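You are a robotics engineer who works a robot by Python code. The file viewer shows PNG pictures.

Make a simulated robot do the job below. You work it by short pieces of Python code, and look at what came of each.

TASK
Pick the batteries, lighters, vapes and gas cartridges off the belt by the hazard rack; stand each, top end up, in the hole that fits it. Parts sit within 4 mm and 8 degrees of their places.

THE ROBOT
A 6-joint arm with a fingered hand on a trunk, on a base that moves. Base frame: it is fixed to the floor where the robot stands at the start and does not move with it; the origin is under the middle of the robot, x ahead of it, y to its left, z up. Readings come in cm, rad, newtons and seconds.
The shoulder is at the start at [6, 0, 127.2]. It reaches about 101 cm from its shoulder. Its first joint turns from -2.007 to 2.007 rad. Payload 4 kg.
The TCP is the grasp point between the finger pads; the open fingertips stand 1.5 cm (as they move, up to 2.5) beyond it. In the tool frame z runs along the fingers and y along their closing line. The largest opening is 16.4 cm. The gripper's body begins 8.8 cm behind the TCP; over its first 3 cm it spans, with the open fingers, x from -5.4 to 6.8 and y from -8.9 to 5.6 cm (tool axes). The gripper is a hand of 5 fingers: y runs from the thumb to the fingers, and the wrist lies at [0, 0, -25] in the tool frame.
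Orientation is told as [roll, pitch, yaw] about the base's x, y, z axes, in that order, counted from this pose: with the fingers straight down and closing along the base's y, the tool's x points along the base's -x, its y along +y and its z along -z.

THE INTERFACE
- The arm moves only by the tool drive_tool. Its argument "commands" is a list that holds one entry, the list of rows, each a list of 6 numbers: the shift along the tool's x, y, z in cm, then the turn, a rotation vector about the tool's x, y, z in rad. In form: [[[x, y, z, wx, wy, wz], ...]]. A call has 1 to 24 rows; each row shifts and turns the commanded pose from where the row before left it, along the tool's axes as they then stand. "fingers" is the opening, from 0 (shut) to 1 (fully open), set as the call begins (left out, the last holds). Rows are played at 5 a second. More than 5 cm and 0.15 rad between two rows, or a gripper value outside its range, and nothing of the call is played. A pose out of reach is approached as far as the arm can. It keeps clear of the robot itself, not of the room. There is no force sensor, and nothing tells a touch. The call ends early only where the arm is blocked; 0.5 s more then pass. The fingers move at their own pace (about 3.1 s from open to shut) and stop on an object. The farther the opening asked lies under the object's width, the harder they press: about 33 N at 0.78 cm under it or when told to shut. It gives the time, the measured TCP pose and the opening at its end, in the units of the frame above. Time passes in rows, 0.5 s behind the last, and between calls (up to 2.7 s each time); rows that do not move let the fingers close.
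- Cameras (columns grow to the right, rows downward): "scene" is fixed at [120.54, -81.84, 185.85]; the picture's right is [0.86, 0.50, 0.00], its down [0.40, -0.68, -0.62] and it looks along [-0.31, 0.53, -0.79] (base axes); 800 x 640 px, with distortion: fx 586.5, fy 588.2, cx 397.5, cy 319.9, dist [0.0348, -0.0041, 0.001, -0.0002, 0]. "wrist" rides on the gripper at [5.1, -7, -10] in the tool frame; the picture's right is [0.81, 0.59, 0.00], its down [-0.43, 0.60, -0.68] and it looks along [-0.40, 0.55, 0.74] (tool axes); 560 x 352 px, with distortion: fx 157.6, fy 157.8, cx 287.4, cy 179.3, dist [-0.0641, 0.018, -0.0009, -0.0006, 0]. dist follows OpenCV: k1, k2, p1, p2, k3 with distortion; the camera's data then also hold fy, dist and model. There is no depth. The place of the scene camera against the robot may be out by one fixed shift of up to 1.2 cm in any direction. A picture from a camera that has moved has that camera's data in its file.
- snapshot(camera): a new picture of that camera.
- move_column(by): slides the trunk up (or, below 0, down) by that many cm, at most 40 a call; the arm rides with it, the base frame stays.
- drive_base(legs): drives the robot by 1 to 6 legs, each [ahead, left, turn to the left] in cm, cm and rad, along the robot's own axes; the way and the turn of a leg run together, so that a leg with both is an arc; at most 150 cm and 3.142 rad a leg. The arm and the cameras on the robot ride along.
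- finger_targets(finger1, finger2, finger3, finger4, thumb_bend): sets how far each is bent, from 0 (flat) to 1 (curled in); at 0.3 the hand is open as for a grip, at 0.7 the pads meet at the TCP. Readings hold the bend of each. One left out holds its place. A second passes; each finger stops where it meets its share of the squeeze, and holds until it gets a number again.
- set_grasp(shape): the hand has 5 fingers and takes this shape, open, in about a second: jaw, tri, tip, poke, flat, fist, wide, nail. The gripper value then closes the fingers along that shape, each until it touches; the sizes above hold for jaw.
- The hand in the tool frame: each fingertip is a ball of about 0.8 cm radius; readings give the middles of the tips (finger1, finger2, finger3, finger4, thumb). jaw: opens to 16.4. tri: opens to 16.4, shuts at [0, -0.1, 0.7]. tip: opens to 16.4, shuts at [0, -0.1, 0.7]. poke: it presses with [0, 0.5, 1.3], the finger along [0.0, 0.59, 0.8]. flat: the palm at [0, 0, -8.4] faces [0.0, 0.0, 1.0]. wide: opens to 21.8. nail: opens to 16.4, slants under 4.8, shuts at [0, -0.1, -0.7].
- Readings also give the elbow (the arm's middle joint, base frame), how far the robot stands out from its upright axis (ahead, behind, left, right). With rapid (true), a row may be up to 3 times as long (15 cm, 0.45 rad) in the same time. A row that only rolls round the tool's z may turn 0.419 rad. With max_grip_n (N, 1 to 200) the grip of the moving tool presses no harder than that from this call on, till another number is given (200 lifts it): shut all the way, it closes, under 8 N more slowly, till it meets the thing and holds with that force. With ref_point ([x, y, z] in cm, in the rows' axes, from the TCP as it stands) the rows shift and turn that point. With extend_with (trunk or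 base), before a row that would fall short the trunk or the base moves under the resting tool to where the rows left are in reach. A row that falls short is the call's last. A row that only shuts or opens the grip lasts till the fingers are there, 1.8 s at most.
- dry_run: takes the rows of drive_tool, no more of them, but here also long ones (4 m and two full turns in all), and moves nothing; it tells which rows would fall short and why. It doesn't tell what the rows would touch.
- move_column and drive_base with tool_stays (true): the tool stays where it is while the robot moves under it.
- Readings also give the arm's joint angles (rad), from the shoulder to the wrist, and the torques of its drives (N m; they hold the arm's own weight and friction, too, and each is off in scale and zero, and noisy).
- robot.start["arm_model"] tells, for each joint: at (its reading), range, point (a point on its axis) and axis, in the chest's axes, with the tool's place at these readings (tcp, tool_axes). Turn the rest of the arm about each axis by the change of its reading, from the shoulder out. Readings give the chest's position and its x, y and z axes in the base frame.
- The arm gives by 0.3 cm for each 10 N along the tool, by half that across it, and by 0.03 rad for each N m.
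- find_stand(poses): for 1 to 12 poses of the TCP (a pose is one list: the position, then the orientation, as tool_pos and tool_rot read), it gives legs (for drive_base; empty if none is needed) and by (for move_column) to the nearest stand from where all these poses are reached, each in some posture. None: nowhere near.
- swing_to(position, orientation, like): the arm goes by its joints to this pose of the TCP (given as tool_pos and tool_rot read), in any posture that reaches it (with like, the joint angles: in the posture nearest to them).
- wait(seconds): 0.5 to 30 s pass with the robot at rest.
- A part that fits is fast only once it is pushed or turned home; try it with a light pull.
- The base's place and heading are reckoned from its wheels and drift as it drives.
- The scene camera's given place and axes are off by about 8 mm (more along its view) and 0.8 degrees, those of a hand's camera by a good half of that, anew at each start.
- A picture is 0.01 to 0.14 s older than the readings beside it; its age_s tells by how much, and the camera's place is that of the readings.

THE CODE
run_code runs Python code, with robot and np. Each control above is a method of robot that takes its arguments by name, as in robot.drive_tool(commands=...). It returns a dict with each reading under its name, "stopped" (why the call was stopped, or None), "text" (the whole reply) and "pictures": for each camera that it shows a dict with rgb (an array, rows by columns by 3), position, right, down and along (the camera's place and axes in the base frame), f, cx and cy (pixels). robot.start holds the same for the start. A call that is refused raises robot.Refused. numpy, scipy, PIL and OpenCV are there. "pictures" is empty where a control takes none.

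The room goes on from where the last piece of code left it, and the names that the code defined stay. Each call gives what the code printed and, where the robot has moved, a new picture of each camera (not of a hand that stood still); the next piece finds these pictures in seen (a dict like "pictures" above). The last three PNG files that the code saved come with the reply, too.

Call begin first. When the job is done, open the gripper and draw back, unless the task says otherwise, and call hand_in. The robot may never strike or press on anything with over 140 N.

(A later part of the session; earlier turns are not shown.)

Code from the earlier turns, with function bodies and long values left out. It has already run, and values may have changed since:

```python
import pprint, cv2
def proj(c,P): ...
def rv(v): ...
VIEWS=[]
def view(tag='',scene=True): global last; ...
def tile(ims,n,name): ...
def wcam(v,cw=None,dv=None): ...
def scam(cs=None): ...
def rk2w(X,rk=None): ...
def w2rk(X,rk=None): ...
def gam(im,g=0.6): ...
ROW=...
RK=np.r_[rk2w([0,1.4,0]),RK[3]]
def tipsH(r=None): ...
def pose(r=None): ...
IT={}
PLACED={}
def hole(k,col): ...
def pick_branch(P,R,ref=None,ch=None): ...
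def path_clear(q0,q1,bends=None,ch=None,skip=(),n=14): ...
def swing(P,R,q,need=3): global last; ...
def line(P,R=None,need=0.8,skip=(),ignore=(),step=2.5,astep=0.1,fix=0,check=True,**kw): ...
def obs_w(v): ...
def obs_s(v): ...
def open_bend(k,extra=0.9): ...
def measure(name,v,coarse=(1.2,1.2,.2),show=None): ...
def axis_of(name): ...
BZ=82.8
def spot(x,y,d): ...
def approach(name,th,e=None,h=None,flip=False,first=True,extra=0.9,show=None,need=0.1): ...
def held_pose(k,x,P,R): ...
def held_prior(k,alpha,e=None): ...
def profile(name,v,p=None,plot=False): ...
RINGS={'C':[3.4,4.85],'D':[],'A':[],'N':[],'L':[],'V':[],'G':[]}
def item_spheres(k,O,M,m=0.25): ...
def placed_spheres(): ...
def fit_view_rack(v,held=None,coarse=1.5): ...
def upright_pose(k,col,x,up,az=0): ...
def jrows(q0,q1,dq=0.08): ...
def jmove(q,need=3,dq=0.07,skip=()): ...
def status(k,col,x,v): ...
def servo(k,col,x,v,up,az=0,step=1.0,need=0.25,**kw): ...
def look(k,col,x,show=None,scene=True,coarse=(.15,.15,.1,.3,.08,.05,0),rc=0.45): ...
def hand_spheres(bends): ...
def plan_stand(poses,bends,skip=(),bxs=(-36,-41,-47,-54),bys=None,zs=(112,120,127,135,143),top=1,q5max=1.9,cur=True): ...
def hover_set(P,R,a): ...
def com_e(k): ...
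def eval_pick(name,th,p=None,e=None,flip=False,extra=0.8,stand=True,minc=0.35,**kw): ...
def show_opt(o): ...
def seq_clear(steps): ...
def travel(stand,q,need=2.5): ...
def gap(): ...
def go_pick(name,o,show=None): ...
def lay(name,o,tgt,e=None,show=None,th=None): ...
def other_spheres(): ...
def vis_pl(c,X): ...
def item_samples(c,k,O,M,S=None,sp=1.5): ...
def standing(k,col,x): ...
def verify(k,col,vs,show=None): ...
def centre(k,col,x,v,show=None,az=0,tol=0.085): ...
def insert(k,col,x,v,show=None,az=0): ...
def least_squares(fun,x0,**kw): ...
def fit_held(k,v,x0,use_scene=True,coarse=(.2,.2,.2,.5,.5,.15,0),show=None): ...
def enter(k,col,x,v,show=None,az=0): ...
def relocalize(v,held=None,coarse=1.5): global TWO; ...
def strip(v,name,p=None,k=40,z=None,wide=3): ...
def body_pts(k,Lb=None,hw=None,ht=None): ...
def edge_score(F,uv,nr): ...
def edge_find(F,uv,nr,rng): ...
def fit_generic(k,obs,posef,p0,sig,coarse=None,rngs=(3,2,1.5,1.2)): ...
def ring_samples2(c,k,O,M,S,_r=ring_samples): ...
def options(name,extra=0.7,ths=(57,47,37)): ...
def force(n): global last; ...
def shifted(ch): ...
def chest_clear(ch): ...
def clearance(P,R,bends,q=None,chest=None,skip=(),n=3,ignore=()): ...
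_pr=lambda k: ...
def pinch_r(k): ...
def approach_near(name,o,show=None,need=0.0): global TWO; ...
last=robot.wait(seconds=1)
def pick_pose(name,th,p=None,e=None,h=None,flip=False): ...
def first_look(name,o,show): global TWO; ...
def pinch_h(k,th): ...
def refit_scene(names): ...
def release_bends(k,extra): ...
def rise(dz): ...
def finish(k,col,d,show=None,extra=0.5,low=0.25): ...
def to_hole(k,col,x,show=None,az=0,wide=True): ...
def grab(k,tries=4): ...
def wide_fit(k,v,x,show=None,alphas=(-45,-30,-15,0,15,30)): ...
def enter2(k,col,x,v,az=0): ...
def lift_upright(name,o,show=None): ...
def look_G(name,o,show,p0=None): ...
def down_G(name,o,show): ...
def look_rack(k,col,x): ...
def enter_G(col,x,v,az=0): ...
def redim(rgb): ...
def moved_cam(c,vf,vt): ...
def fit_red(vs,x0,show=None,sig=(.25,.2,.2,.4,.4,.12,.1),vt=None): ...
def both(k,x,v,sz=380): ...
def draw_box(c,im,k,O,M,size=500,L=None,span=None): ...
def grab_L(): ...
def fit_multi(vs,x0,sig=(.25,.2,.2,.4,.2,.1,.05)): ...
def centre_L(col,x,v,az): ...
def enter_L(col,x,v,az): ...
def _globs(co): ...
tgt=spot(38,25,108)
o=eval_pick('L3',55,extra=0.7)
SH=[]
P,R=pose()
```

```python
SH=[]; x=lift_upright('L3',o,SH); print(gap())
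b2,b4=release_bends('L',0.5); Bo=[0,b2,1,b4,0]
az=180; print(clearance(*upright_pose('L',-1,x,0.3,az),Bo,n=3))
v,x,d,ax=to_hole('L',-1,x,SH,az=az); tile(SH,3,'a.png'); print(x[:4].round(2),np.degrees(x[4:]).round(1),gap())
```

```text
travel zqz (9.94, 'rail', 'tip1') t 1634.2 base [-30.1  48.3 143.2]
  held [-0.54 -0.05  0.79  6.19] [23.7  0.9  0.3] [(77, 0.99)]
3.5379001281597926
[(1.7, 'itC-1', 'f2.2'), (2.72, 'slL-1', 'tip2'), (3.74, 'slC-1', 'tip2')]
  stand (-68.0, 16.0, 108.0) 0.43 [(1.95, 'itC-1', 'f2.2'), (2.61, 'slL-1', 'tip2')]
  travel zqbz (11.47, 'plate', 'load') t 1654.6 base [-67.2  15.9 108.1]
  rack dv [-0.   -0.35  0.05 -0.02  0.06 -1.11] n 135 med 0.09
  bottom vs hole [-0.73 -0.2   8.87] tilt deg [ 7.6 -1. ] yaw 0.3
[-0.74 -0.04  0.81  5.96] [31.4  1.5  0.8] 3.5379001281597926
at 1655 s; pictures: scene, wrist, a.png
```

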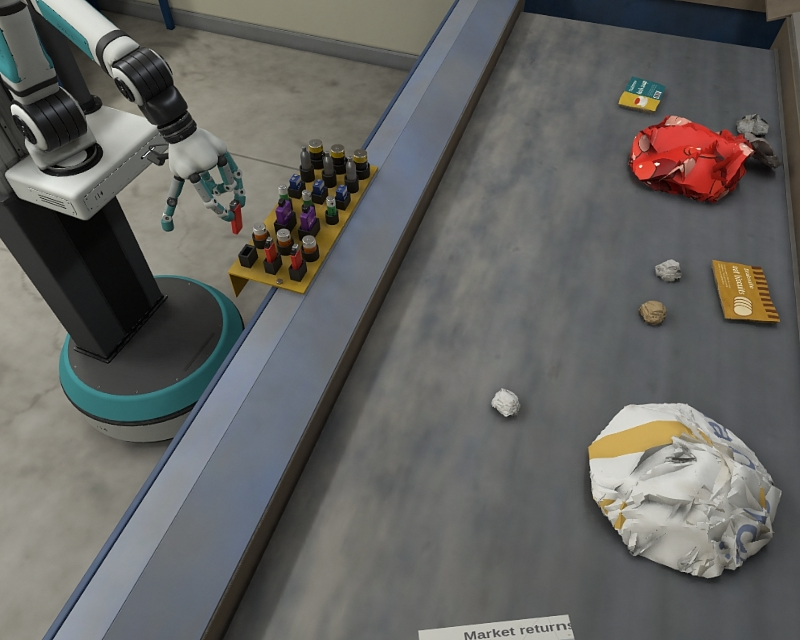

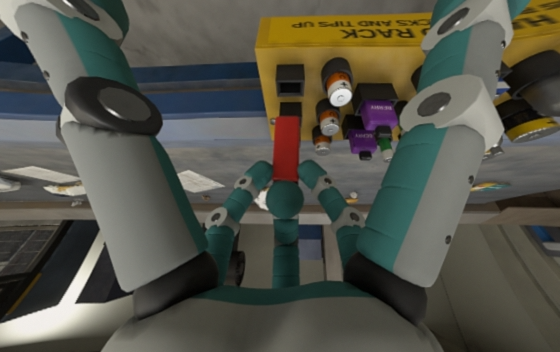

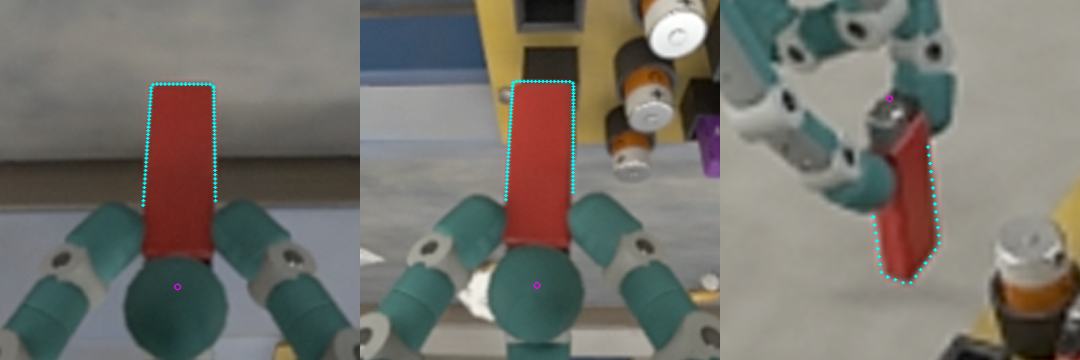

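```python
servo('L',-1,x,v,8.0,az); v,d=look_rack('L',-1,x); v,x,d=centre_L(-1,x,v,az)
```

```text
bottom vs hole [-0.01  0.01  8.  ] tilt deg [0.1 0.5] yaw -0.1
  bottom vs hole [-0.16 -0.06  5.56] tilt deg [ 0.2 -0. ] yaw -0.1
  multi [-0.84 -0.06  0.84  5.95] [33.1  1.8  2.4] [(79, 0.96), (31, 1.0)]
  bottom vs hole [0.07 0.12 4.21] tilt deg [ 0.2 -0.2] yaw 0.2
  multi [-0.82 -0.06  0.84  5.98] [32.4  1.8  2.1] [(81, 0.96), (32, 1.0), (81, 0.95), (32, 1.0)]
  red fit [-0.81 -0.1   0.86  6.04] [33.7  2.8  2.1] sd [0.15 0.03 0.16 0.19] [1.5 0.5 1.9] [(81, 0.95), (31, 1.0), (81, 0.85), (32, 0.97)]
  bottom vs hole [0.14 0.11 4.18] tilt deg [-0.6 -0.2] yaw 0.4
  bottom vs hole [0.   0.19 4.09] tilt deg [ 0.7 -1.3] yaw 0.5
  bottom vs hole [ 0.04 -0.12  3.63] tilt deg [-0.1  0.2] yaw -0.1
  bottom vs hole [-0.07  0.07  3.36] tilt deg [ 0.1 -0.1] yaw 0.0
at 1660 s; pictures: scene, wrist, a.png
```

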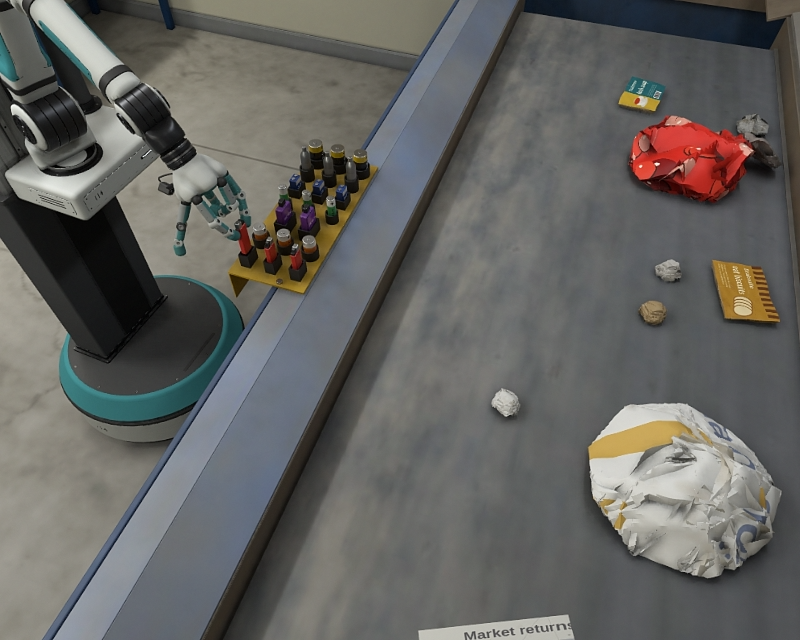

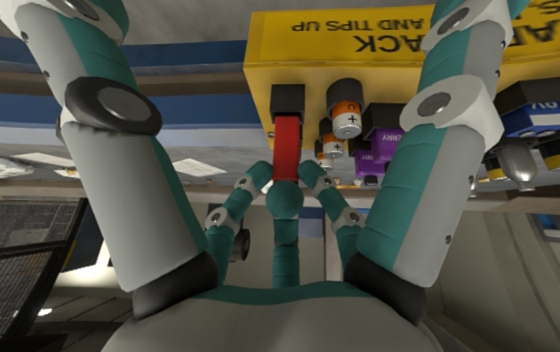

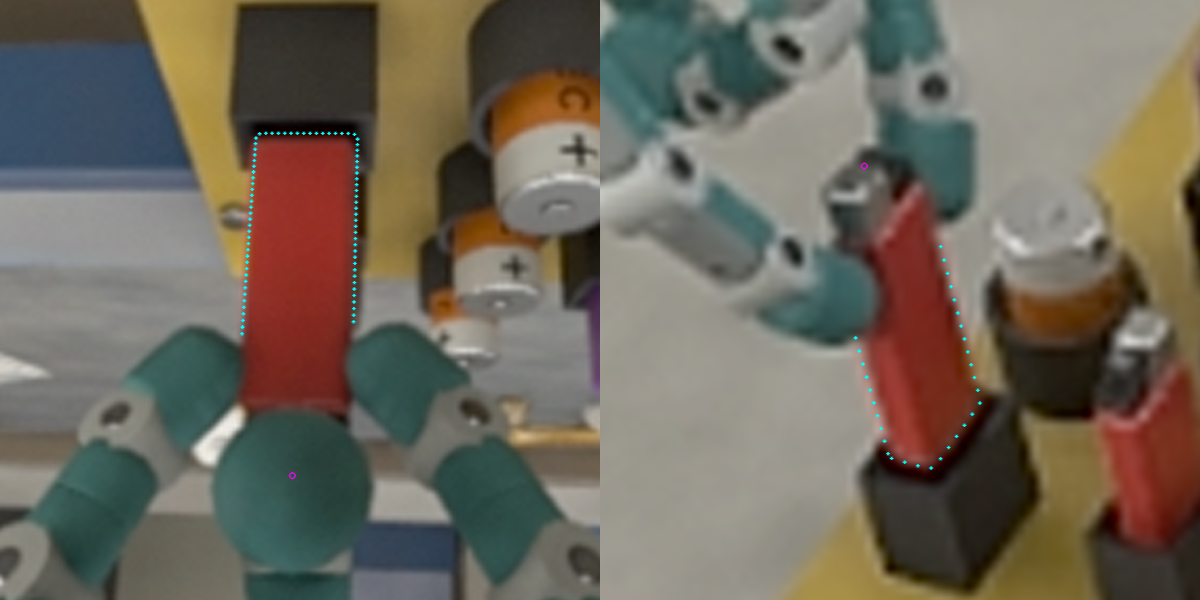

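```python
v,d=enter_L(-1,x,v,az)
```

```text
bottom vs hole [ 0.04 -0.07  2.49] tilt deg [ 0.1 -0.2] yaw -0.1
tips moved 0.1200000000000001
at 1661 s; pictures: scene, wrist, b.png
```

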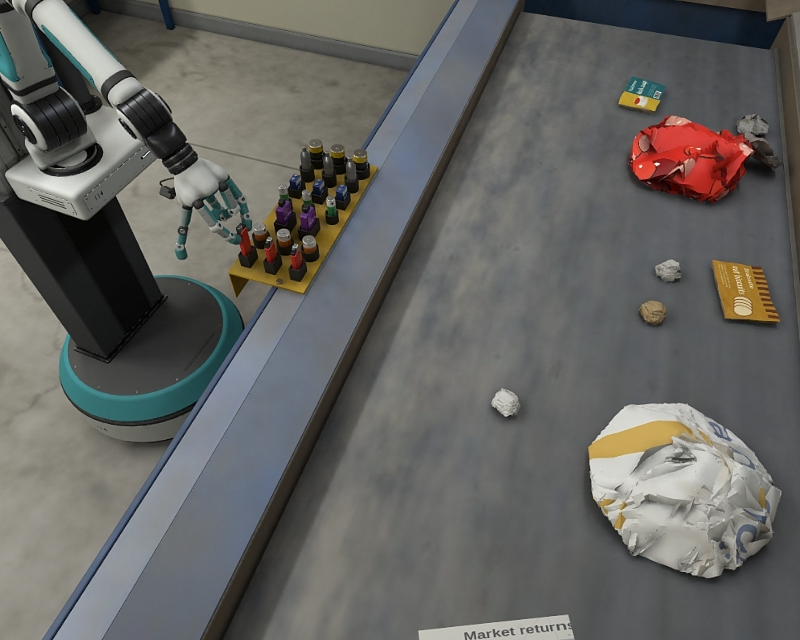

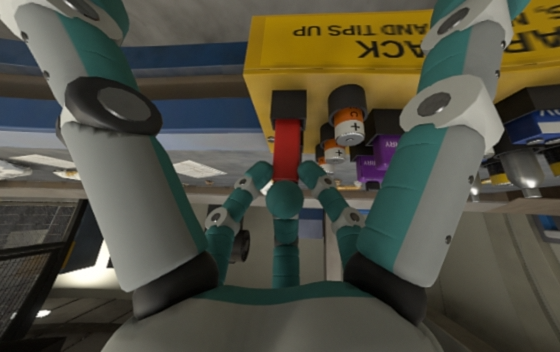

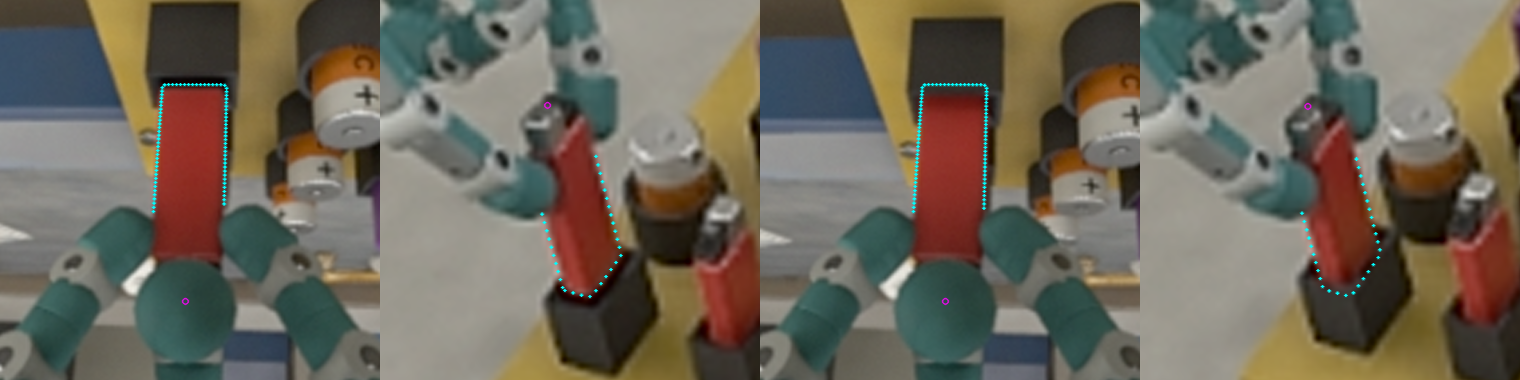

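```python
ims=[]
for up in (0.8,0.4,0.15,-0.1):
    servo('L',-1,x,v,up,az,step=0.4); v,d=look_rack('L',-1,x); print(tipsH()[[1,3]].ravel().round(2))
    im=cv2.resize(gam(v['w']['rgb'],.7)[135:205,250:320],None,fx=5,fy=5,interpolation=cv2.INTER_CUBIC); ims.append(im)
tile(ims,4,'a.png')
```

```text
bottom vs hole [ 0.01 -0.03  0.66] tilt deg [-0.5  0.2] yaw 0.0
[-0.33  1.75  0.99 -0.33 -1.86  0.9 ]
  bottom vs hole [-0.02  0.03  0.33] tilt deg [ 0.2 -0.1] yaw -0.1
[-0.33  1.75  0.99 -0.33 -1.86  0.9 ]
  bottom vs hole [-0.06 -0.02  0.21] tilt deg [ 0.2 -0.1] yaw -0.0
[-0.33  1.75  0.99 -0.33 -1.86  0.9 ]
  bottom vs hole [-0.  0. -0.] tilt deg [-0.3  0.3] yaw -0.0
[-0.46  1.57  0.88 -0.51 -1.87  0.95]
at 1664 s; pictures: scene, wrist, a.png
```

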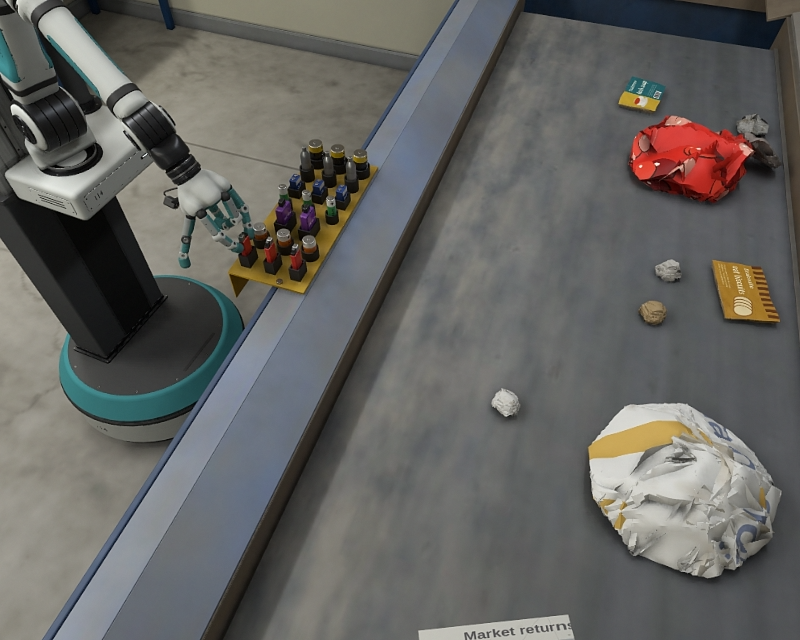

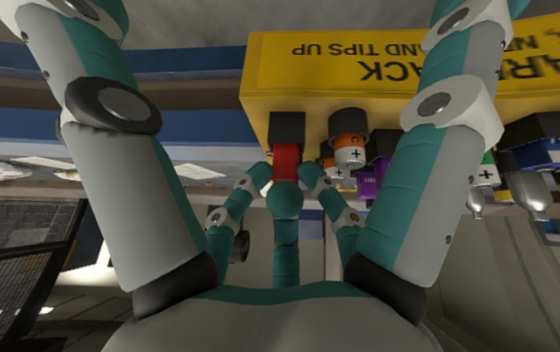

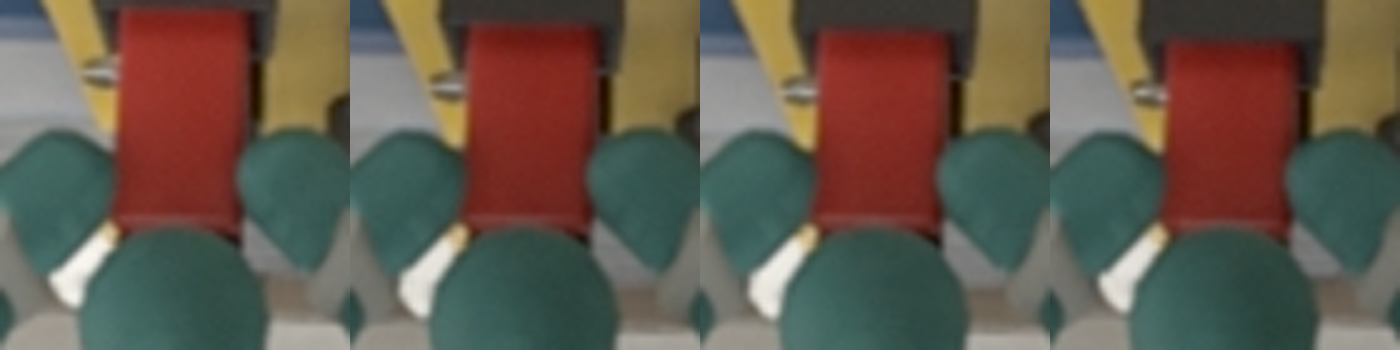

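```python
RINGS['L']=[6.55]; SH=[]; finish('L',-1,d,SH); vv=VIEWS[-1]
tile([draw_box(scam(),vv['s']['rgb'],'L',*standing('L',c_,np.zeros(6))) for c_ in(-1,0,1)],3,'a.png')
```

```text
release at up -0.00 [(1.2, 'itC-1', 'f2.2')]
  STANDS L -1 offset [-0.01  0.02  0.16] tilt [ 1.1 -0.4] [(51, 0.98), (27, 0.93)]
at 1669 s; pictures: scene, wrist, a.png
```

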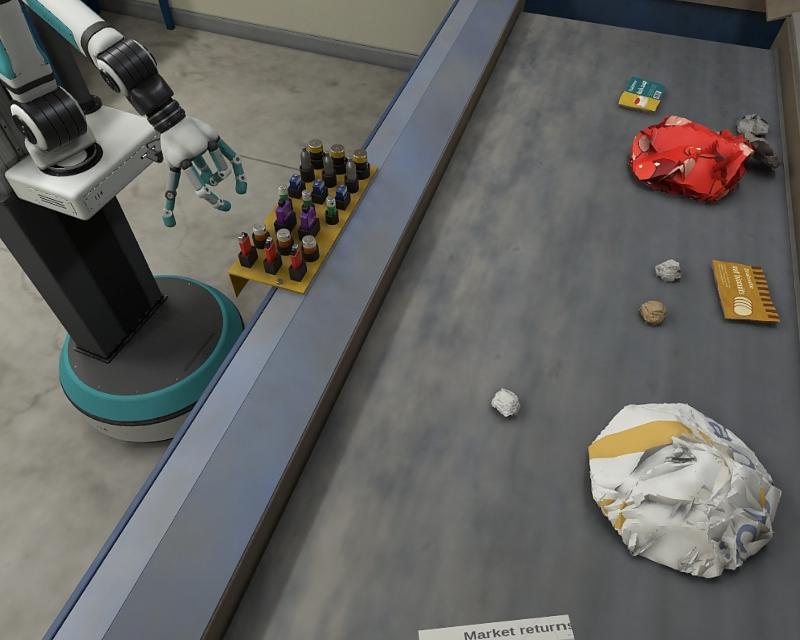

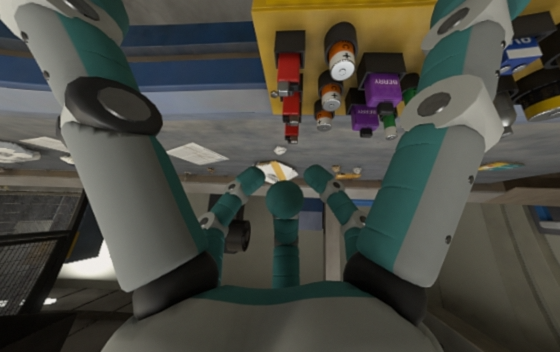

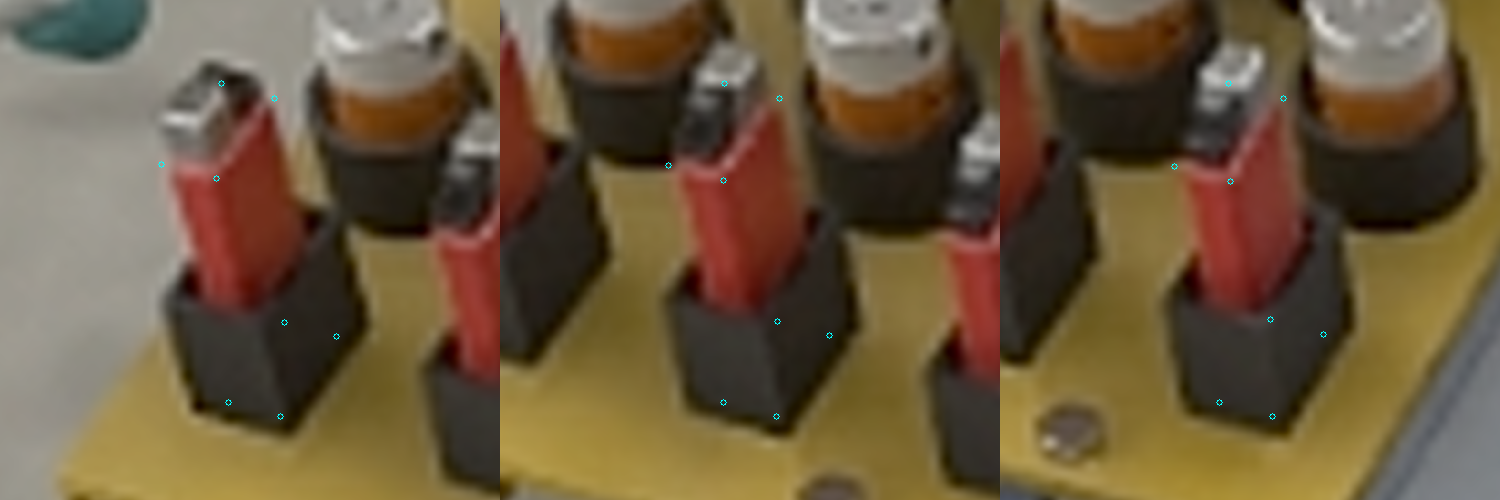

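```python
P,R=pose(); print(w2rk(P).round(1)); SV=[]
for yy in (3,12,20,28,35):
    line(rk2w([-8.5,yy,0])*[1,1,0]+[0,0,RK[2]+15.5],R,need=2.5); v=view('survey')
    try: relocalize(v,None,0.6)
    except RuntimeError as e_: print(e_)
    SV.append(v)
tile([cv2.resize(gam(v_['w']['rgb'],.7)[0:180,150:430],None,fx=2.4,fy=2.4,interpolation=cv2.INTER_CUBIC)[::-1,::-1].copy() for v_ in SV],3,'a.png')
```

```text
[-6.7  0.3 17.2]
at 1675 s; pictures: scene, wrist
```

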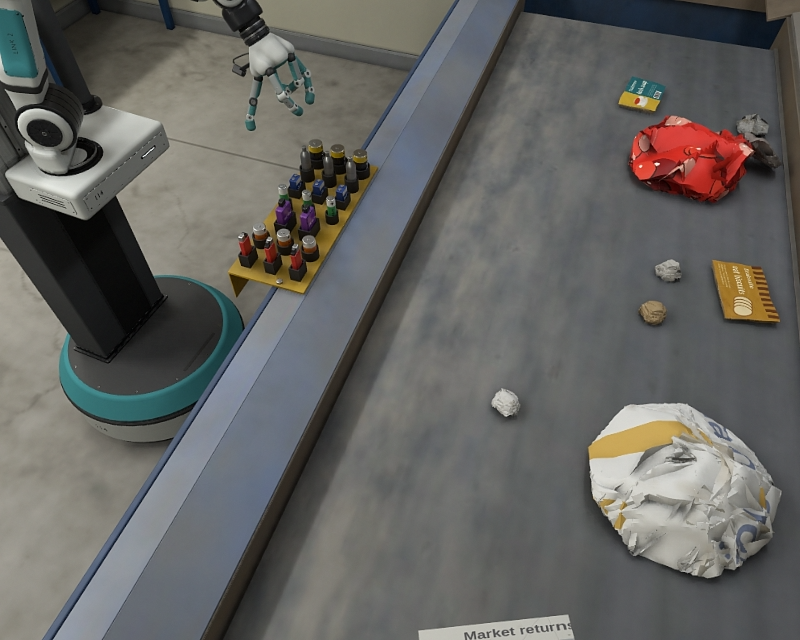

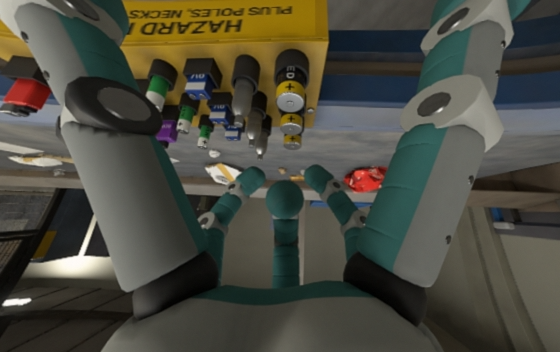

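```python
print(len(SV))
tile([cv2.resize(gam(v_['w']['rgb'],.7)[0:180,150:430],None,fx=2,fy=2,interpolation=cv2.INTER_CUBIC)[::-1,::-1].copy() for v_ in SV],3,'s.png')
for (k_,c_) in sorted(PLACED,key=lambda t:(ROW[t[0]][0],t[1])):
    near=sorted(SV,key=lambda v_:abs(w2rk(v_['P'])[1]-ROW[k_][0]))[:2]
    verify(k_,c_,near)
print(len(PLACED))
```

```text
5
  STANDS L -1 offset [-0.02 -0.01  0.35] tilt [-0.1  0.3] [(46, 1.0), (54, 0.87), (29, 0.97)]
  STANDS L 0 offset [0.01 0.02 0.14] tilt [0.6 1. ] [(32, 1.0), (46, 0.87), (27, 0.89)]
  STANDS L 1 offset [ 0.03 -0.02  0.17] tilt [ 0.9 -0.5] [(27, 1.0), (43, 1.0), (28, 0.89)]
  STANDS C -1 offset [-0.03 -0.01 -0.02] tilt [1.2 0.9] [(55, 0.93), (55, 0.95), (30, 0.9)]
  STANDS C 0 offset [-0.06  0.01 -0.04] tilt [ 1.2 -0.6] [(54, 0.89), (54, 0.93), (28, 0.93)]
  STANDS C 1 offset [-0.01  0.04  0.01] tilt [ 1.4 -0.9] [(51, 0.9), (50, 0.86), (30, 0.87)]
  STANDS V -0.5 offset [0.   0.01 0.01] tilt [-0.5  0.2] [(40, 0.97), (44, 0.91), (27, 1.0)]
  STANDS V 0.5 offset [ 0.01  0.01 -0.08] tilt [-1.1  0.6] [(3, 1.0), (17, 1.0), (26, 0.92)]
  STANDS A -1 offset [-0.04 -0.03  0.02] tilt [0.1 0.3] [(67, 0.91), (69, 0.91), (20, 0.8)]
  STANDS A 0 offset [-0.02  0.   -0.06] tilt [1.9 0.6] [(62, 0.92), (62, 0.71), (19, 0.84)]
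  STANDS A 1 offset [0.   0.02 0.09] tilt [ 1.2 -0.7] [(57, 0.91), (57, 0.89), (36, 0.92)]
  STANDS N -1 offset [ 0.01 -0.02  0.06] tilt [-0.4 -1.2] [(45, 0.98), (45, 0.84), (32, 0.88)]
  STANDS N 0 offset [-0.02  0.    0.05] tilt [ 0.7 -0.1] [(42, 0.9), (42, 0.9), (31, 0.77)]
  STANDS N 1 offset [-0.01  0.03  0.03] tilt [-0.1  0.1] [(40, 0.97), (40, 0.88), (31, 0.87)]
  STANDS G -1 offset [ 0.03 -0.04  0.13] tilt [0.1 0.4] [(60, 0.87), (62, 0.84), (33, 0.94)]
  STANDS G 0 offset [ 0.04  0.04 -0.16] tilt [-0.1 -0.1] [(29, 0.83), (39, 0.9), (31, 0.9)]
  STANDS G 1 offset [ 0.01  0.   -0.23] tilt [0.5 0.4] [(22, 0.91), (32, 0.94), (32, 0.84)]
  STANDS D -1 offset [-0.01  0.05  0.04] tilt [-0.5 -0.7] [(60, 0.82), (62, 0.92), (20, 0.9)]
  STANDS D 0 offset [0.02 0.02 0.02] tilt [-1.1 -0.8] [(44, 0.89), (44, 0.93), (19, 1.0)]
  STANDS D 1 offset [ 0.01  0.03 -0.09] tilt [-0.3  0.3] [(31, 0.97), (38, 0.92), (24, 1.0)]
20
at 1675 s; pictures: s.png
```

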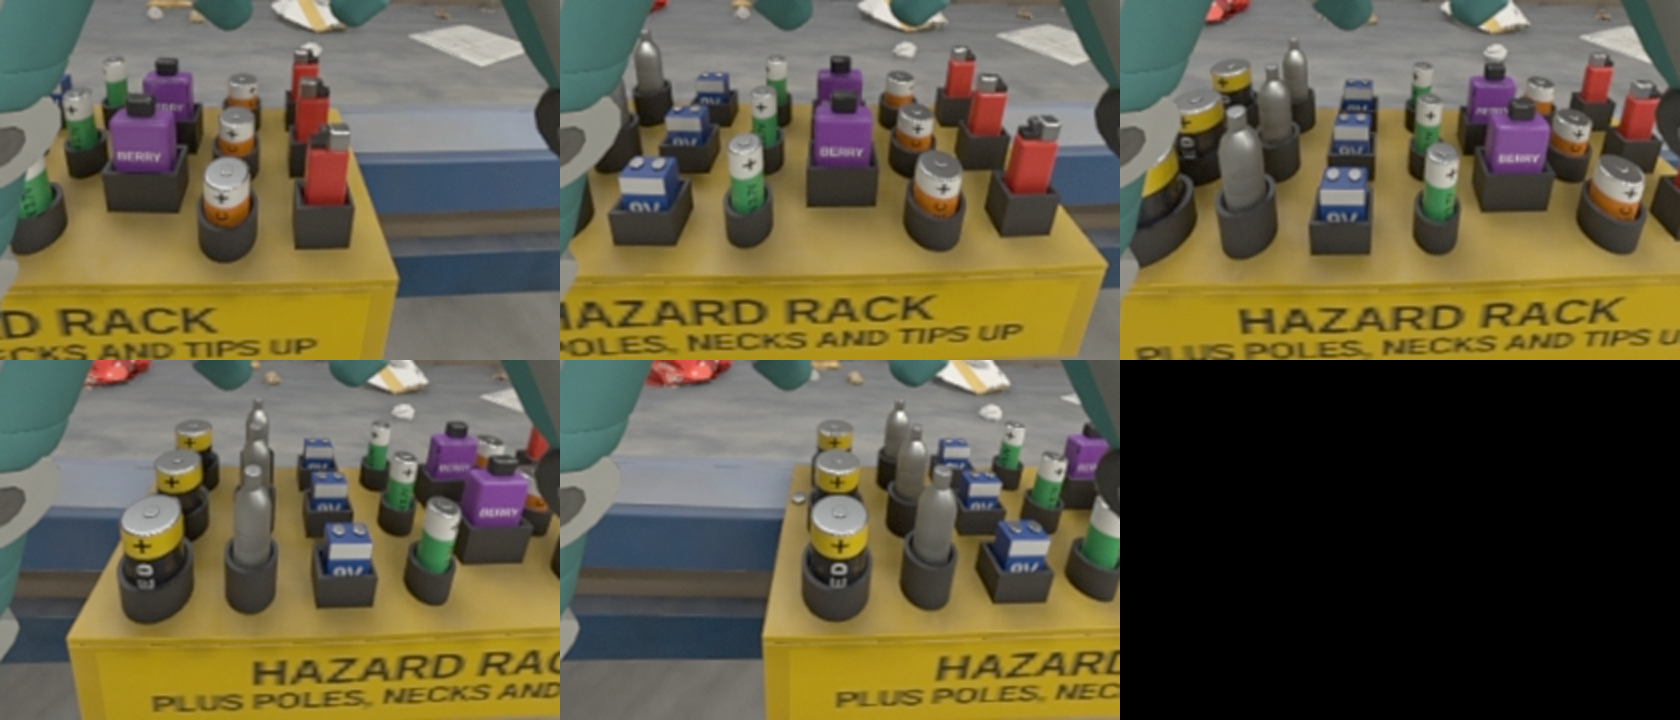

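```python
def mark_top(c,im,k,col,zs,size=420,r=16):
    H=hole(k,col); m=proj(c,H+[0,0,7])[0]; s=size/(2*r); A=np.array([[s,0,size/2-s*m[0]],[0,s,size/2-s*m[1]]]); o=cv2.warpAffine(gam(im,.6),A,(size,size),flags=cv2.INTER_CUBIC)
    for z in zs:
        q=proj(c,H+[0,0,z])[0]*s+A[:,2]; cv2.line(o,(int(q[0]-70),int(q[1])),(int(q[0]-35),int(q[1])),(0,255,255),1); cv2.line(o,(int(q[0]+35),int(q[1])),(int(q[0]+70),int(q[1])),(0,255,255),1)
    return o
avg=np.mean([v_['s']['rgb'].astype(float) for v_ in SV[:2]+[VIEWS[-6]]],0).astype(np.uint8)
ims=[mark_top(scam(),avg,'G',c_,(8.9,7.9,6.9)) for c_ in(-1,0,1)]+[mark_top(wcam(SV[2]),SV[2]['w']['rgb'],'G',c_,(8.9,7.9,6.9),r=r_) for c_,r_ in((-1,30),(0,22),(1,17))]
tile(ims,3,'g.png')
s0=robot.start['pictures']['scene']['rgb']; s1=SV[-1]['s']['rgb']
from PIL import Image
Image.fromarray(np.hstack([s0,s1])).save('cmp.png')
```

```text
at 1675 s; pictures: g.png, cmp.png
```

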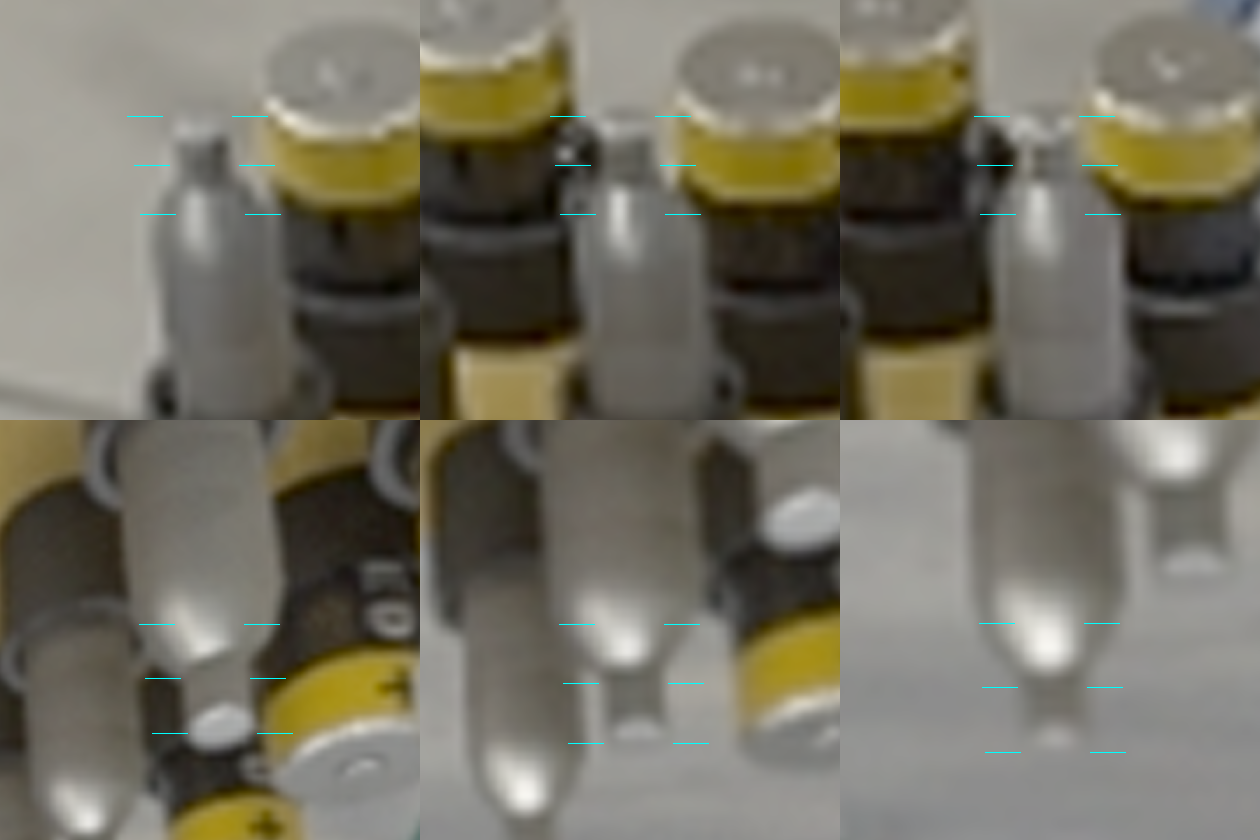

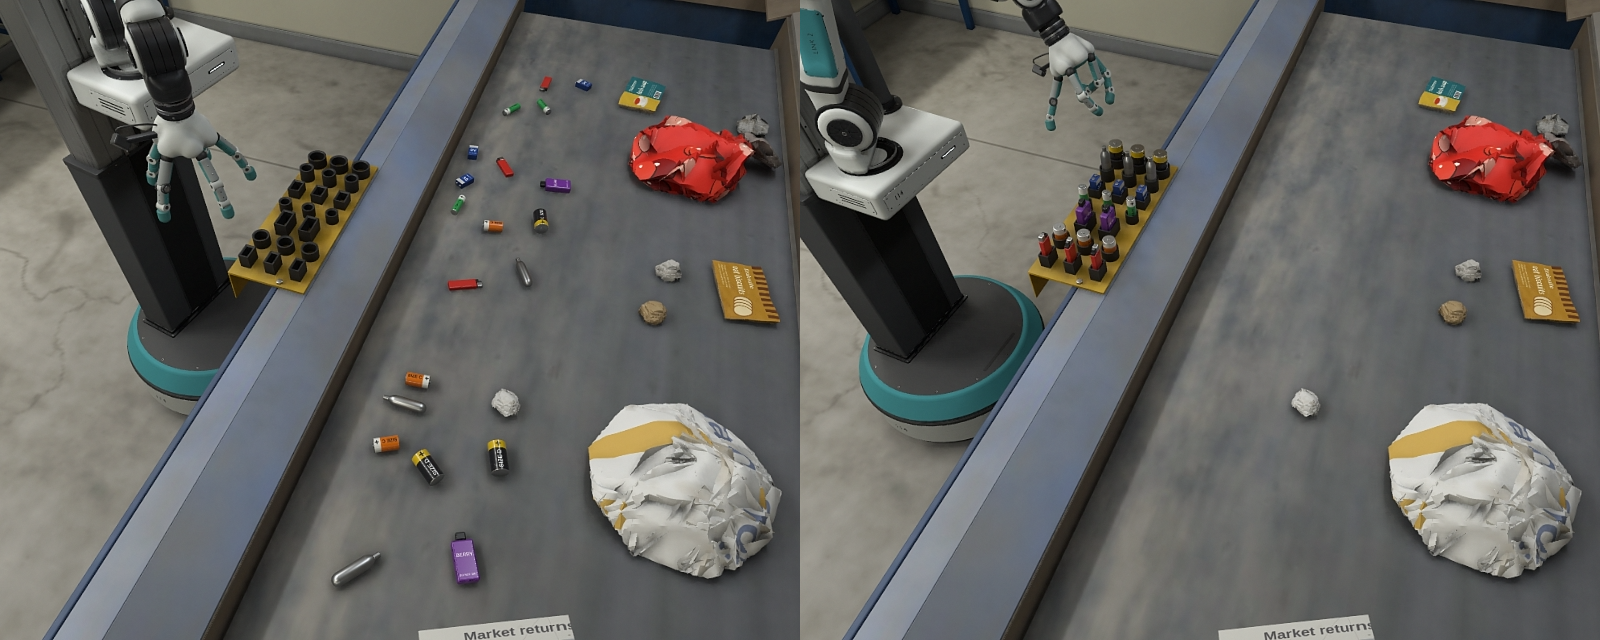

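```python
P,R=pose(); line(P+[0,0,10],R,need=3); P,R=pose(); line(P+rv([0,0,RK[3]])@np.array([-10.,0,3]),R,need=3)
last=robot.set_grasp(shape='jaw'); last=robot.drive_tool(commands=[[[0.]*6]*3],fingers=1.0); last=robot.wait(seconds=2)
v=view('end'); print(w2rk(v['P']).round(1),last['bend'],last.get('stopped'))
from PIL import Image
Image.fromarray(cv2.resize(gam(v['s']['rgb'],.7)[125:305,215:395],None,fx=5,fy=5,interpolation=cv2.INTER_CUBIC)).save('end.png')
```

```text
[-18.4  34.9  28.5] [0.3, 0.3, 0.3, 0.3, 0.31] None
at 1682 s; pictures: scene, wrist, end.png
```

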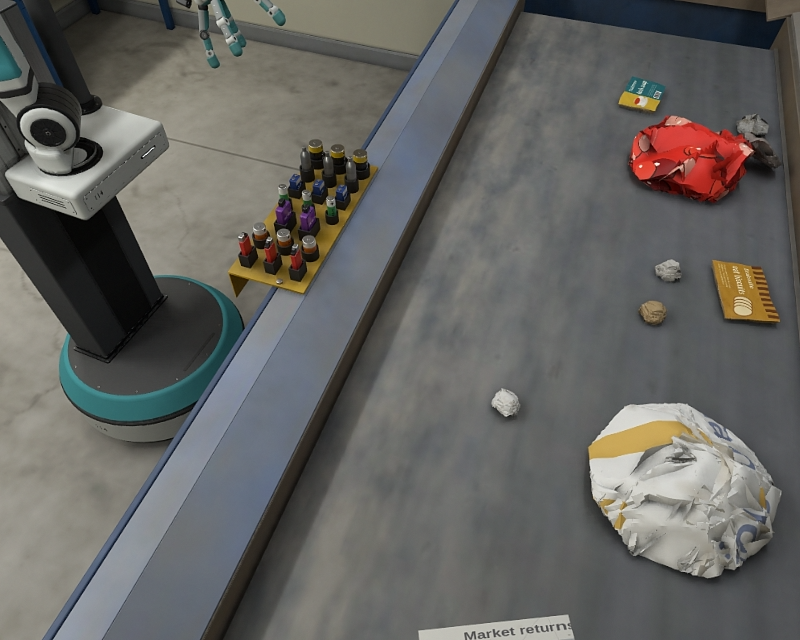

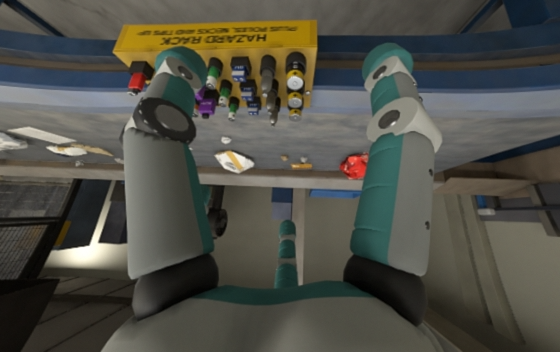

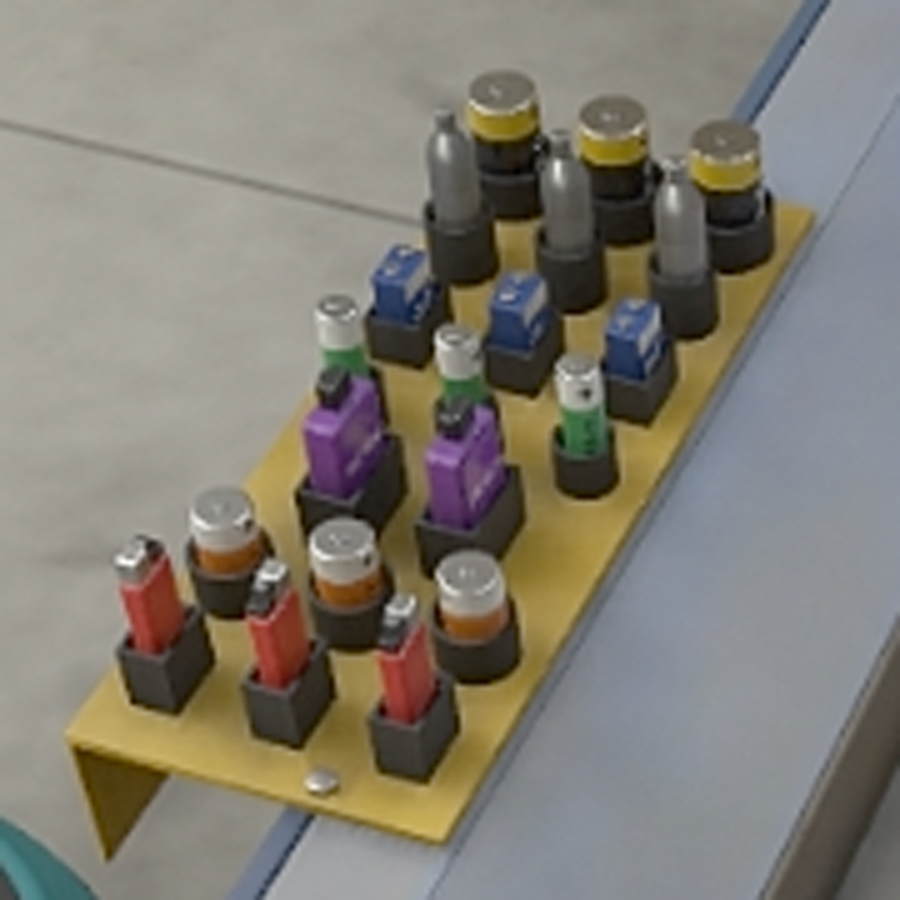

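Request:
hand_in()

```text
Handed in.
```

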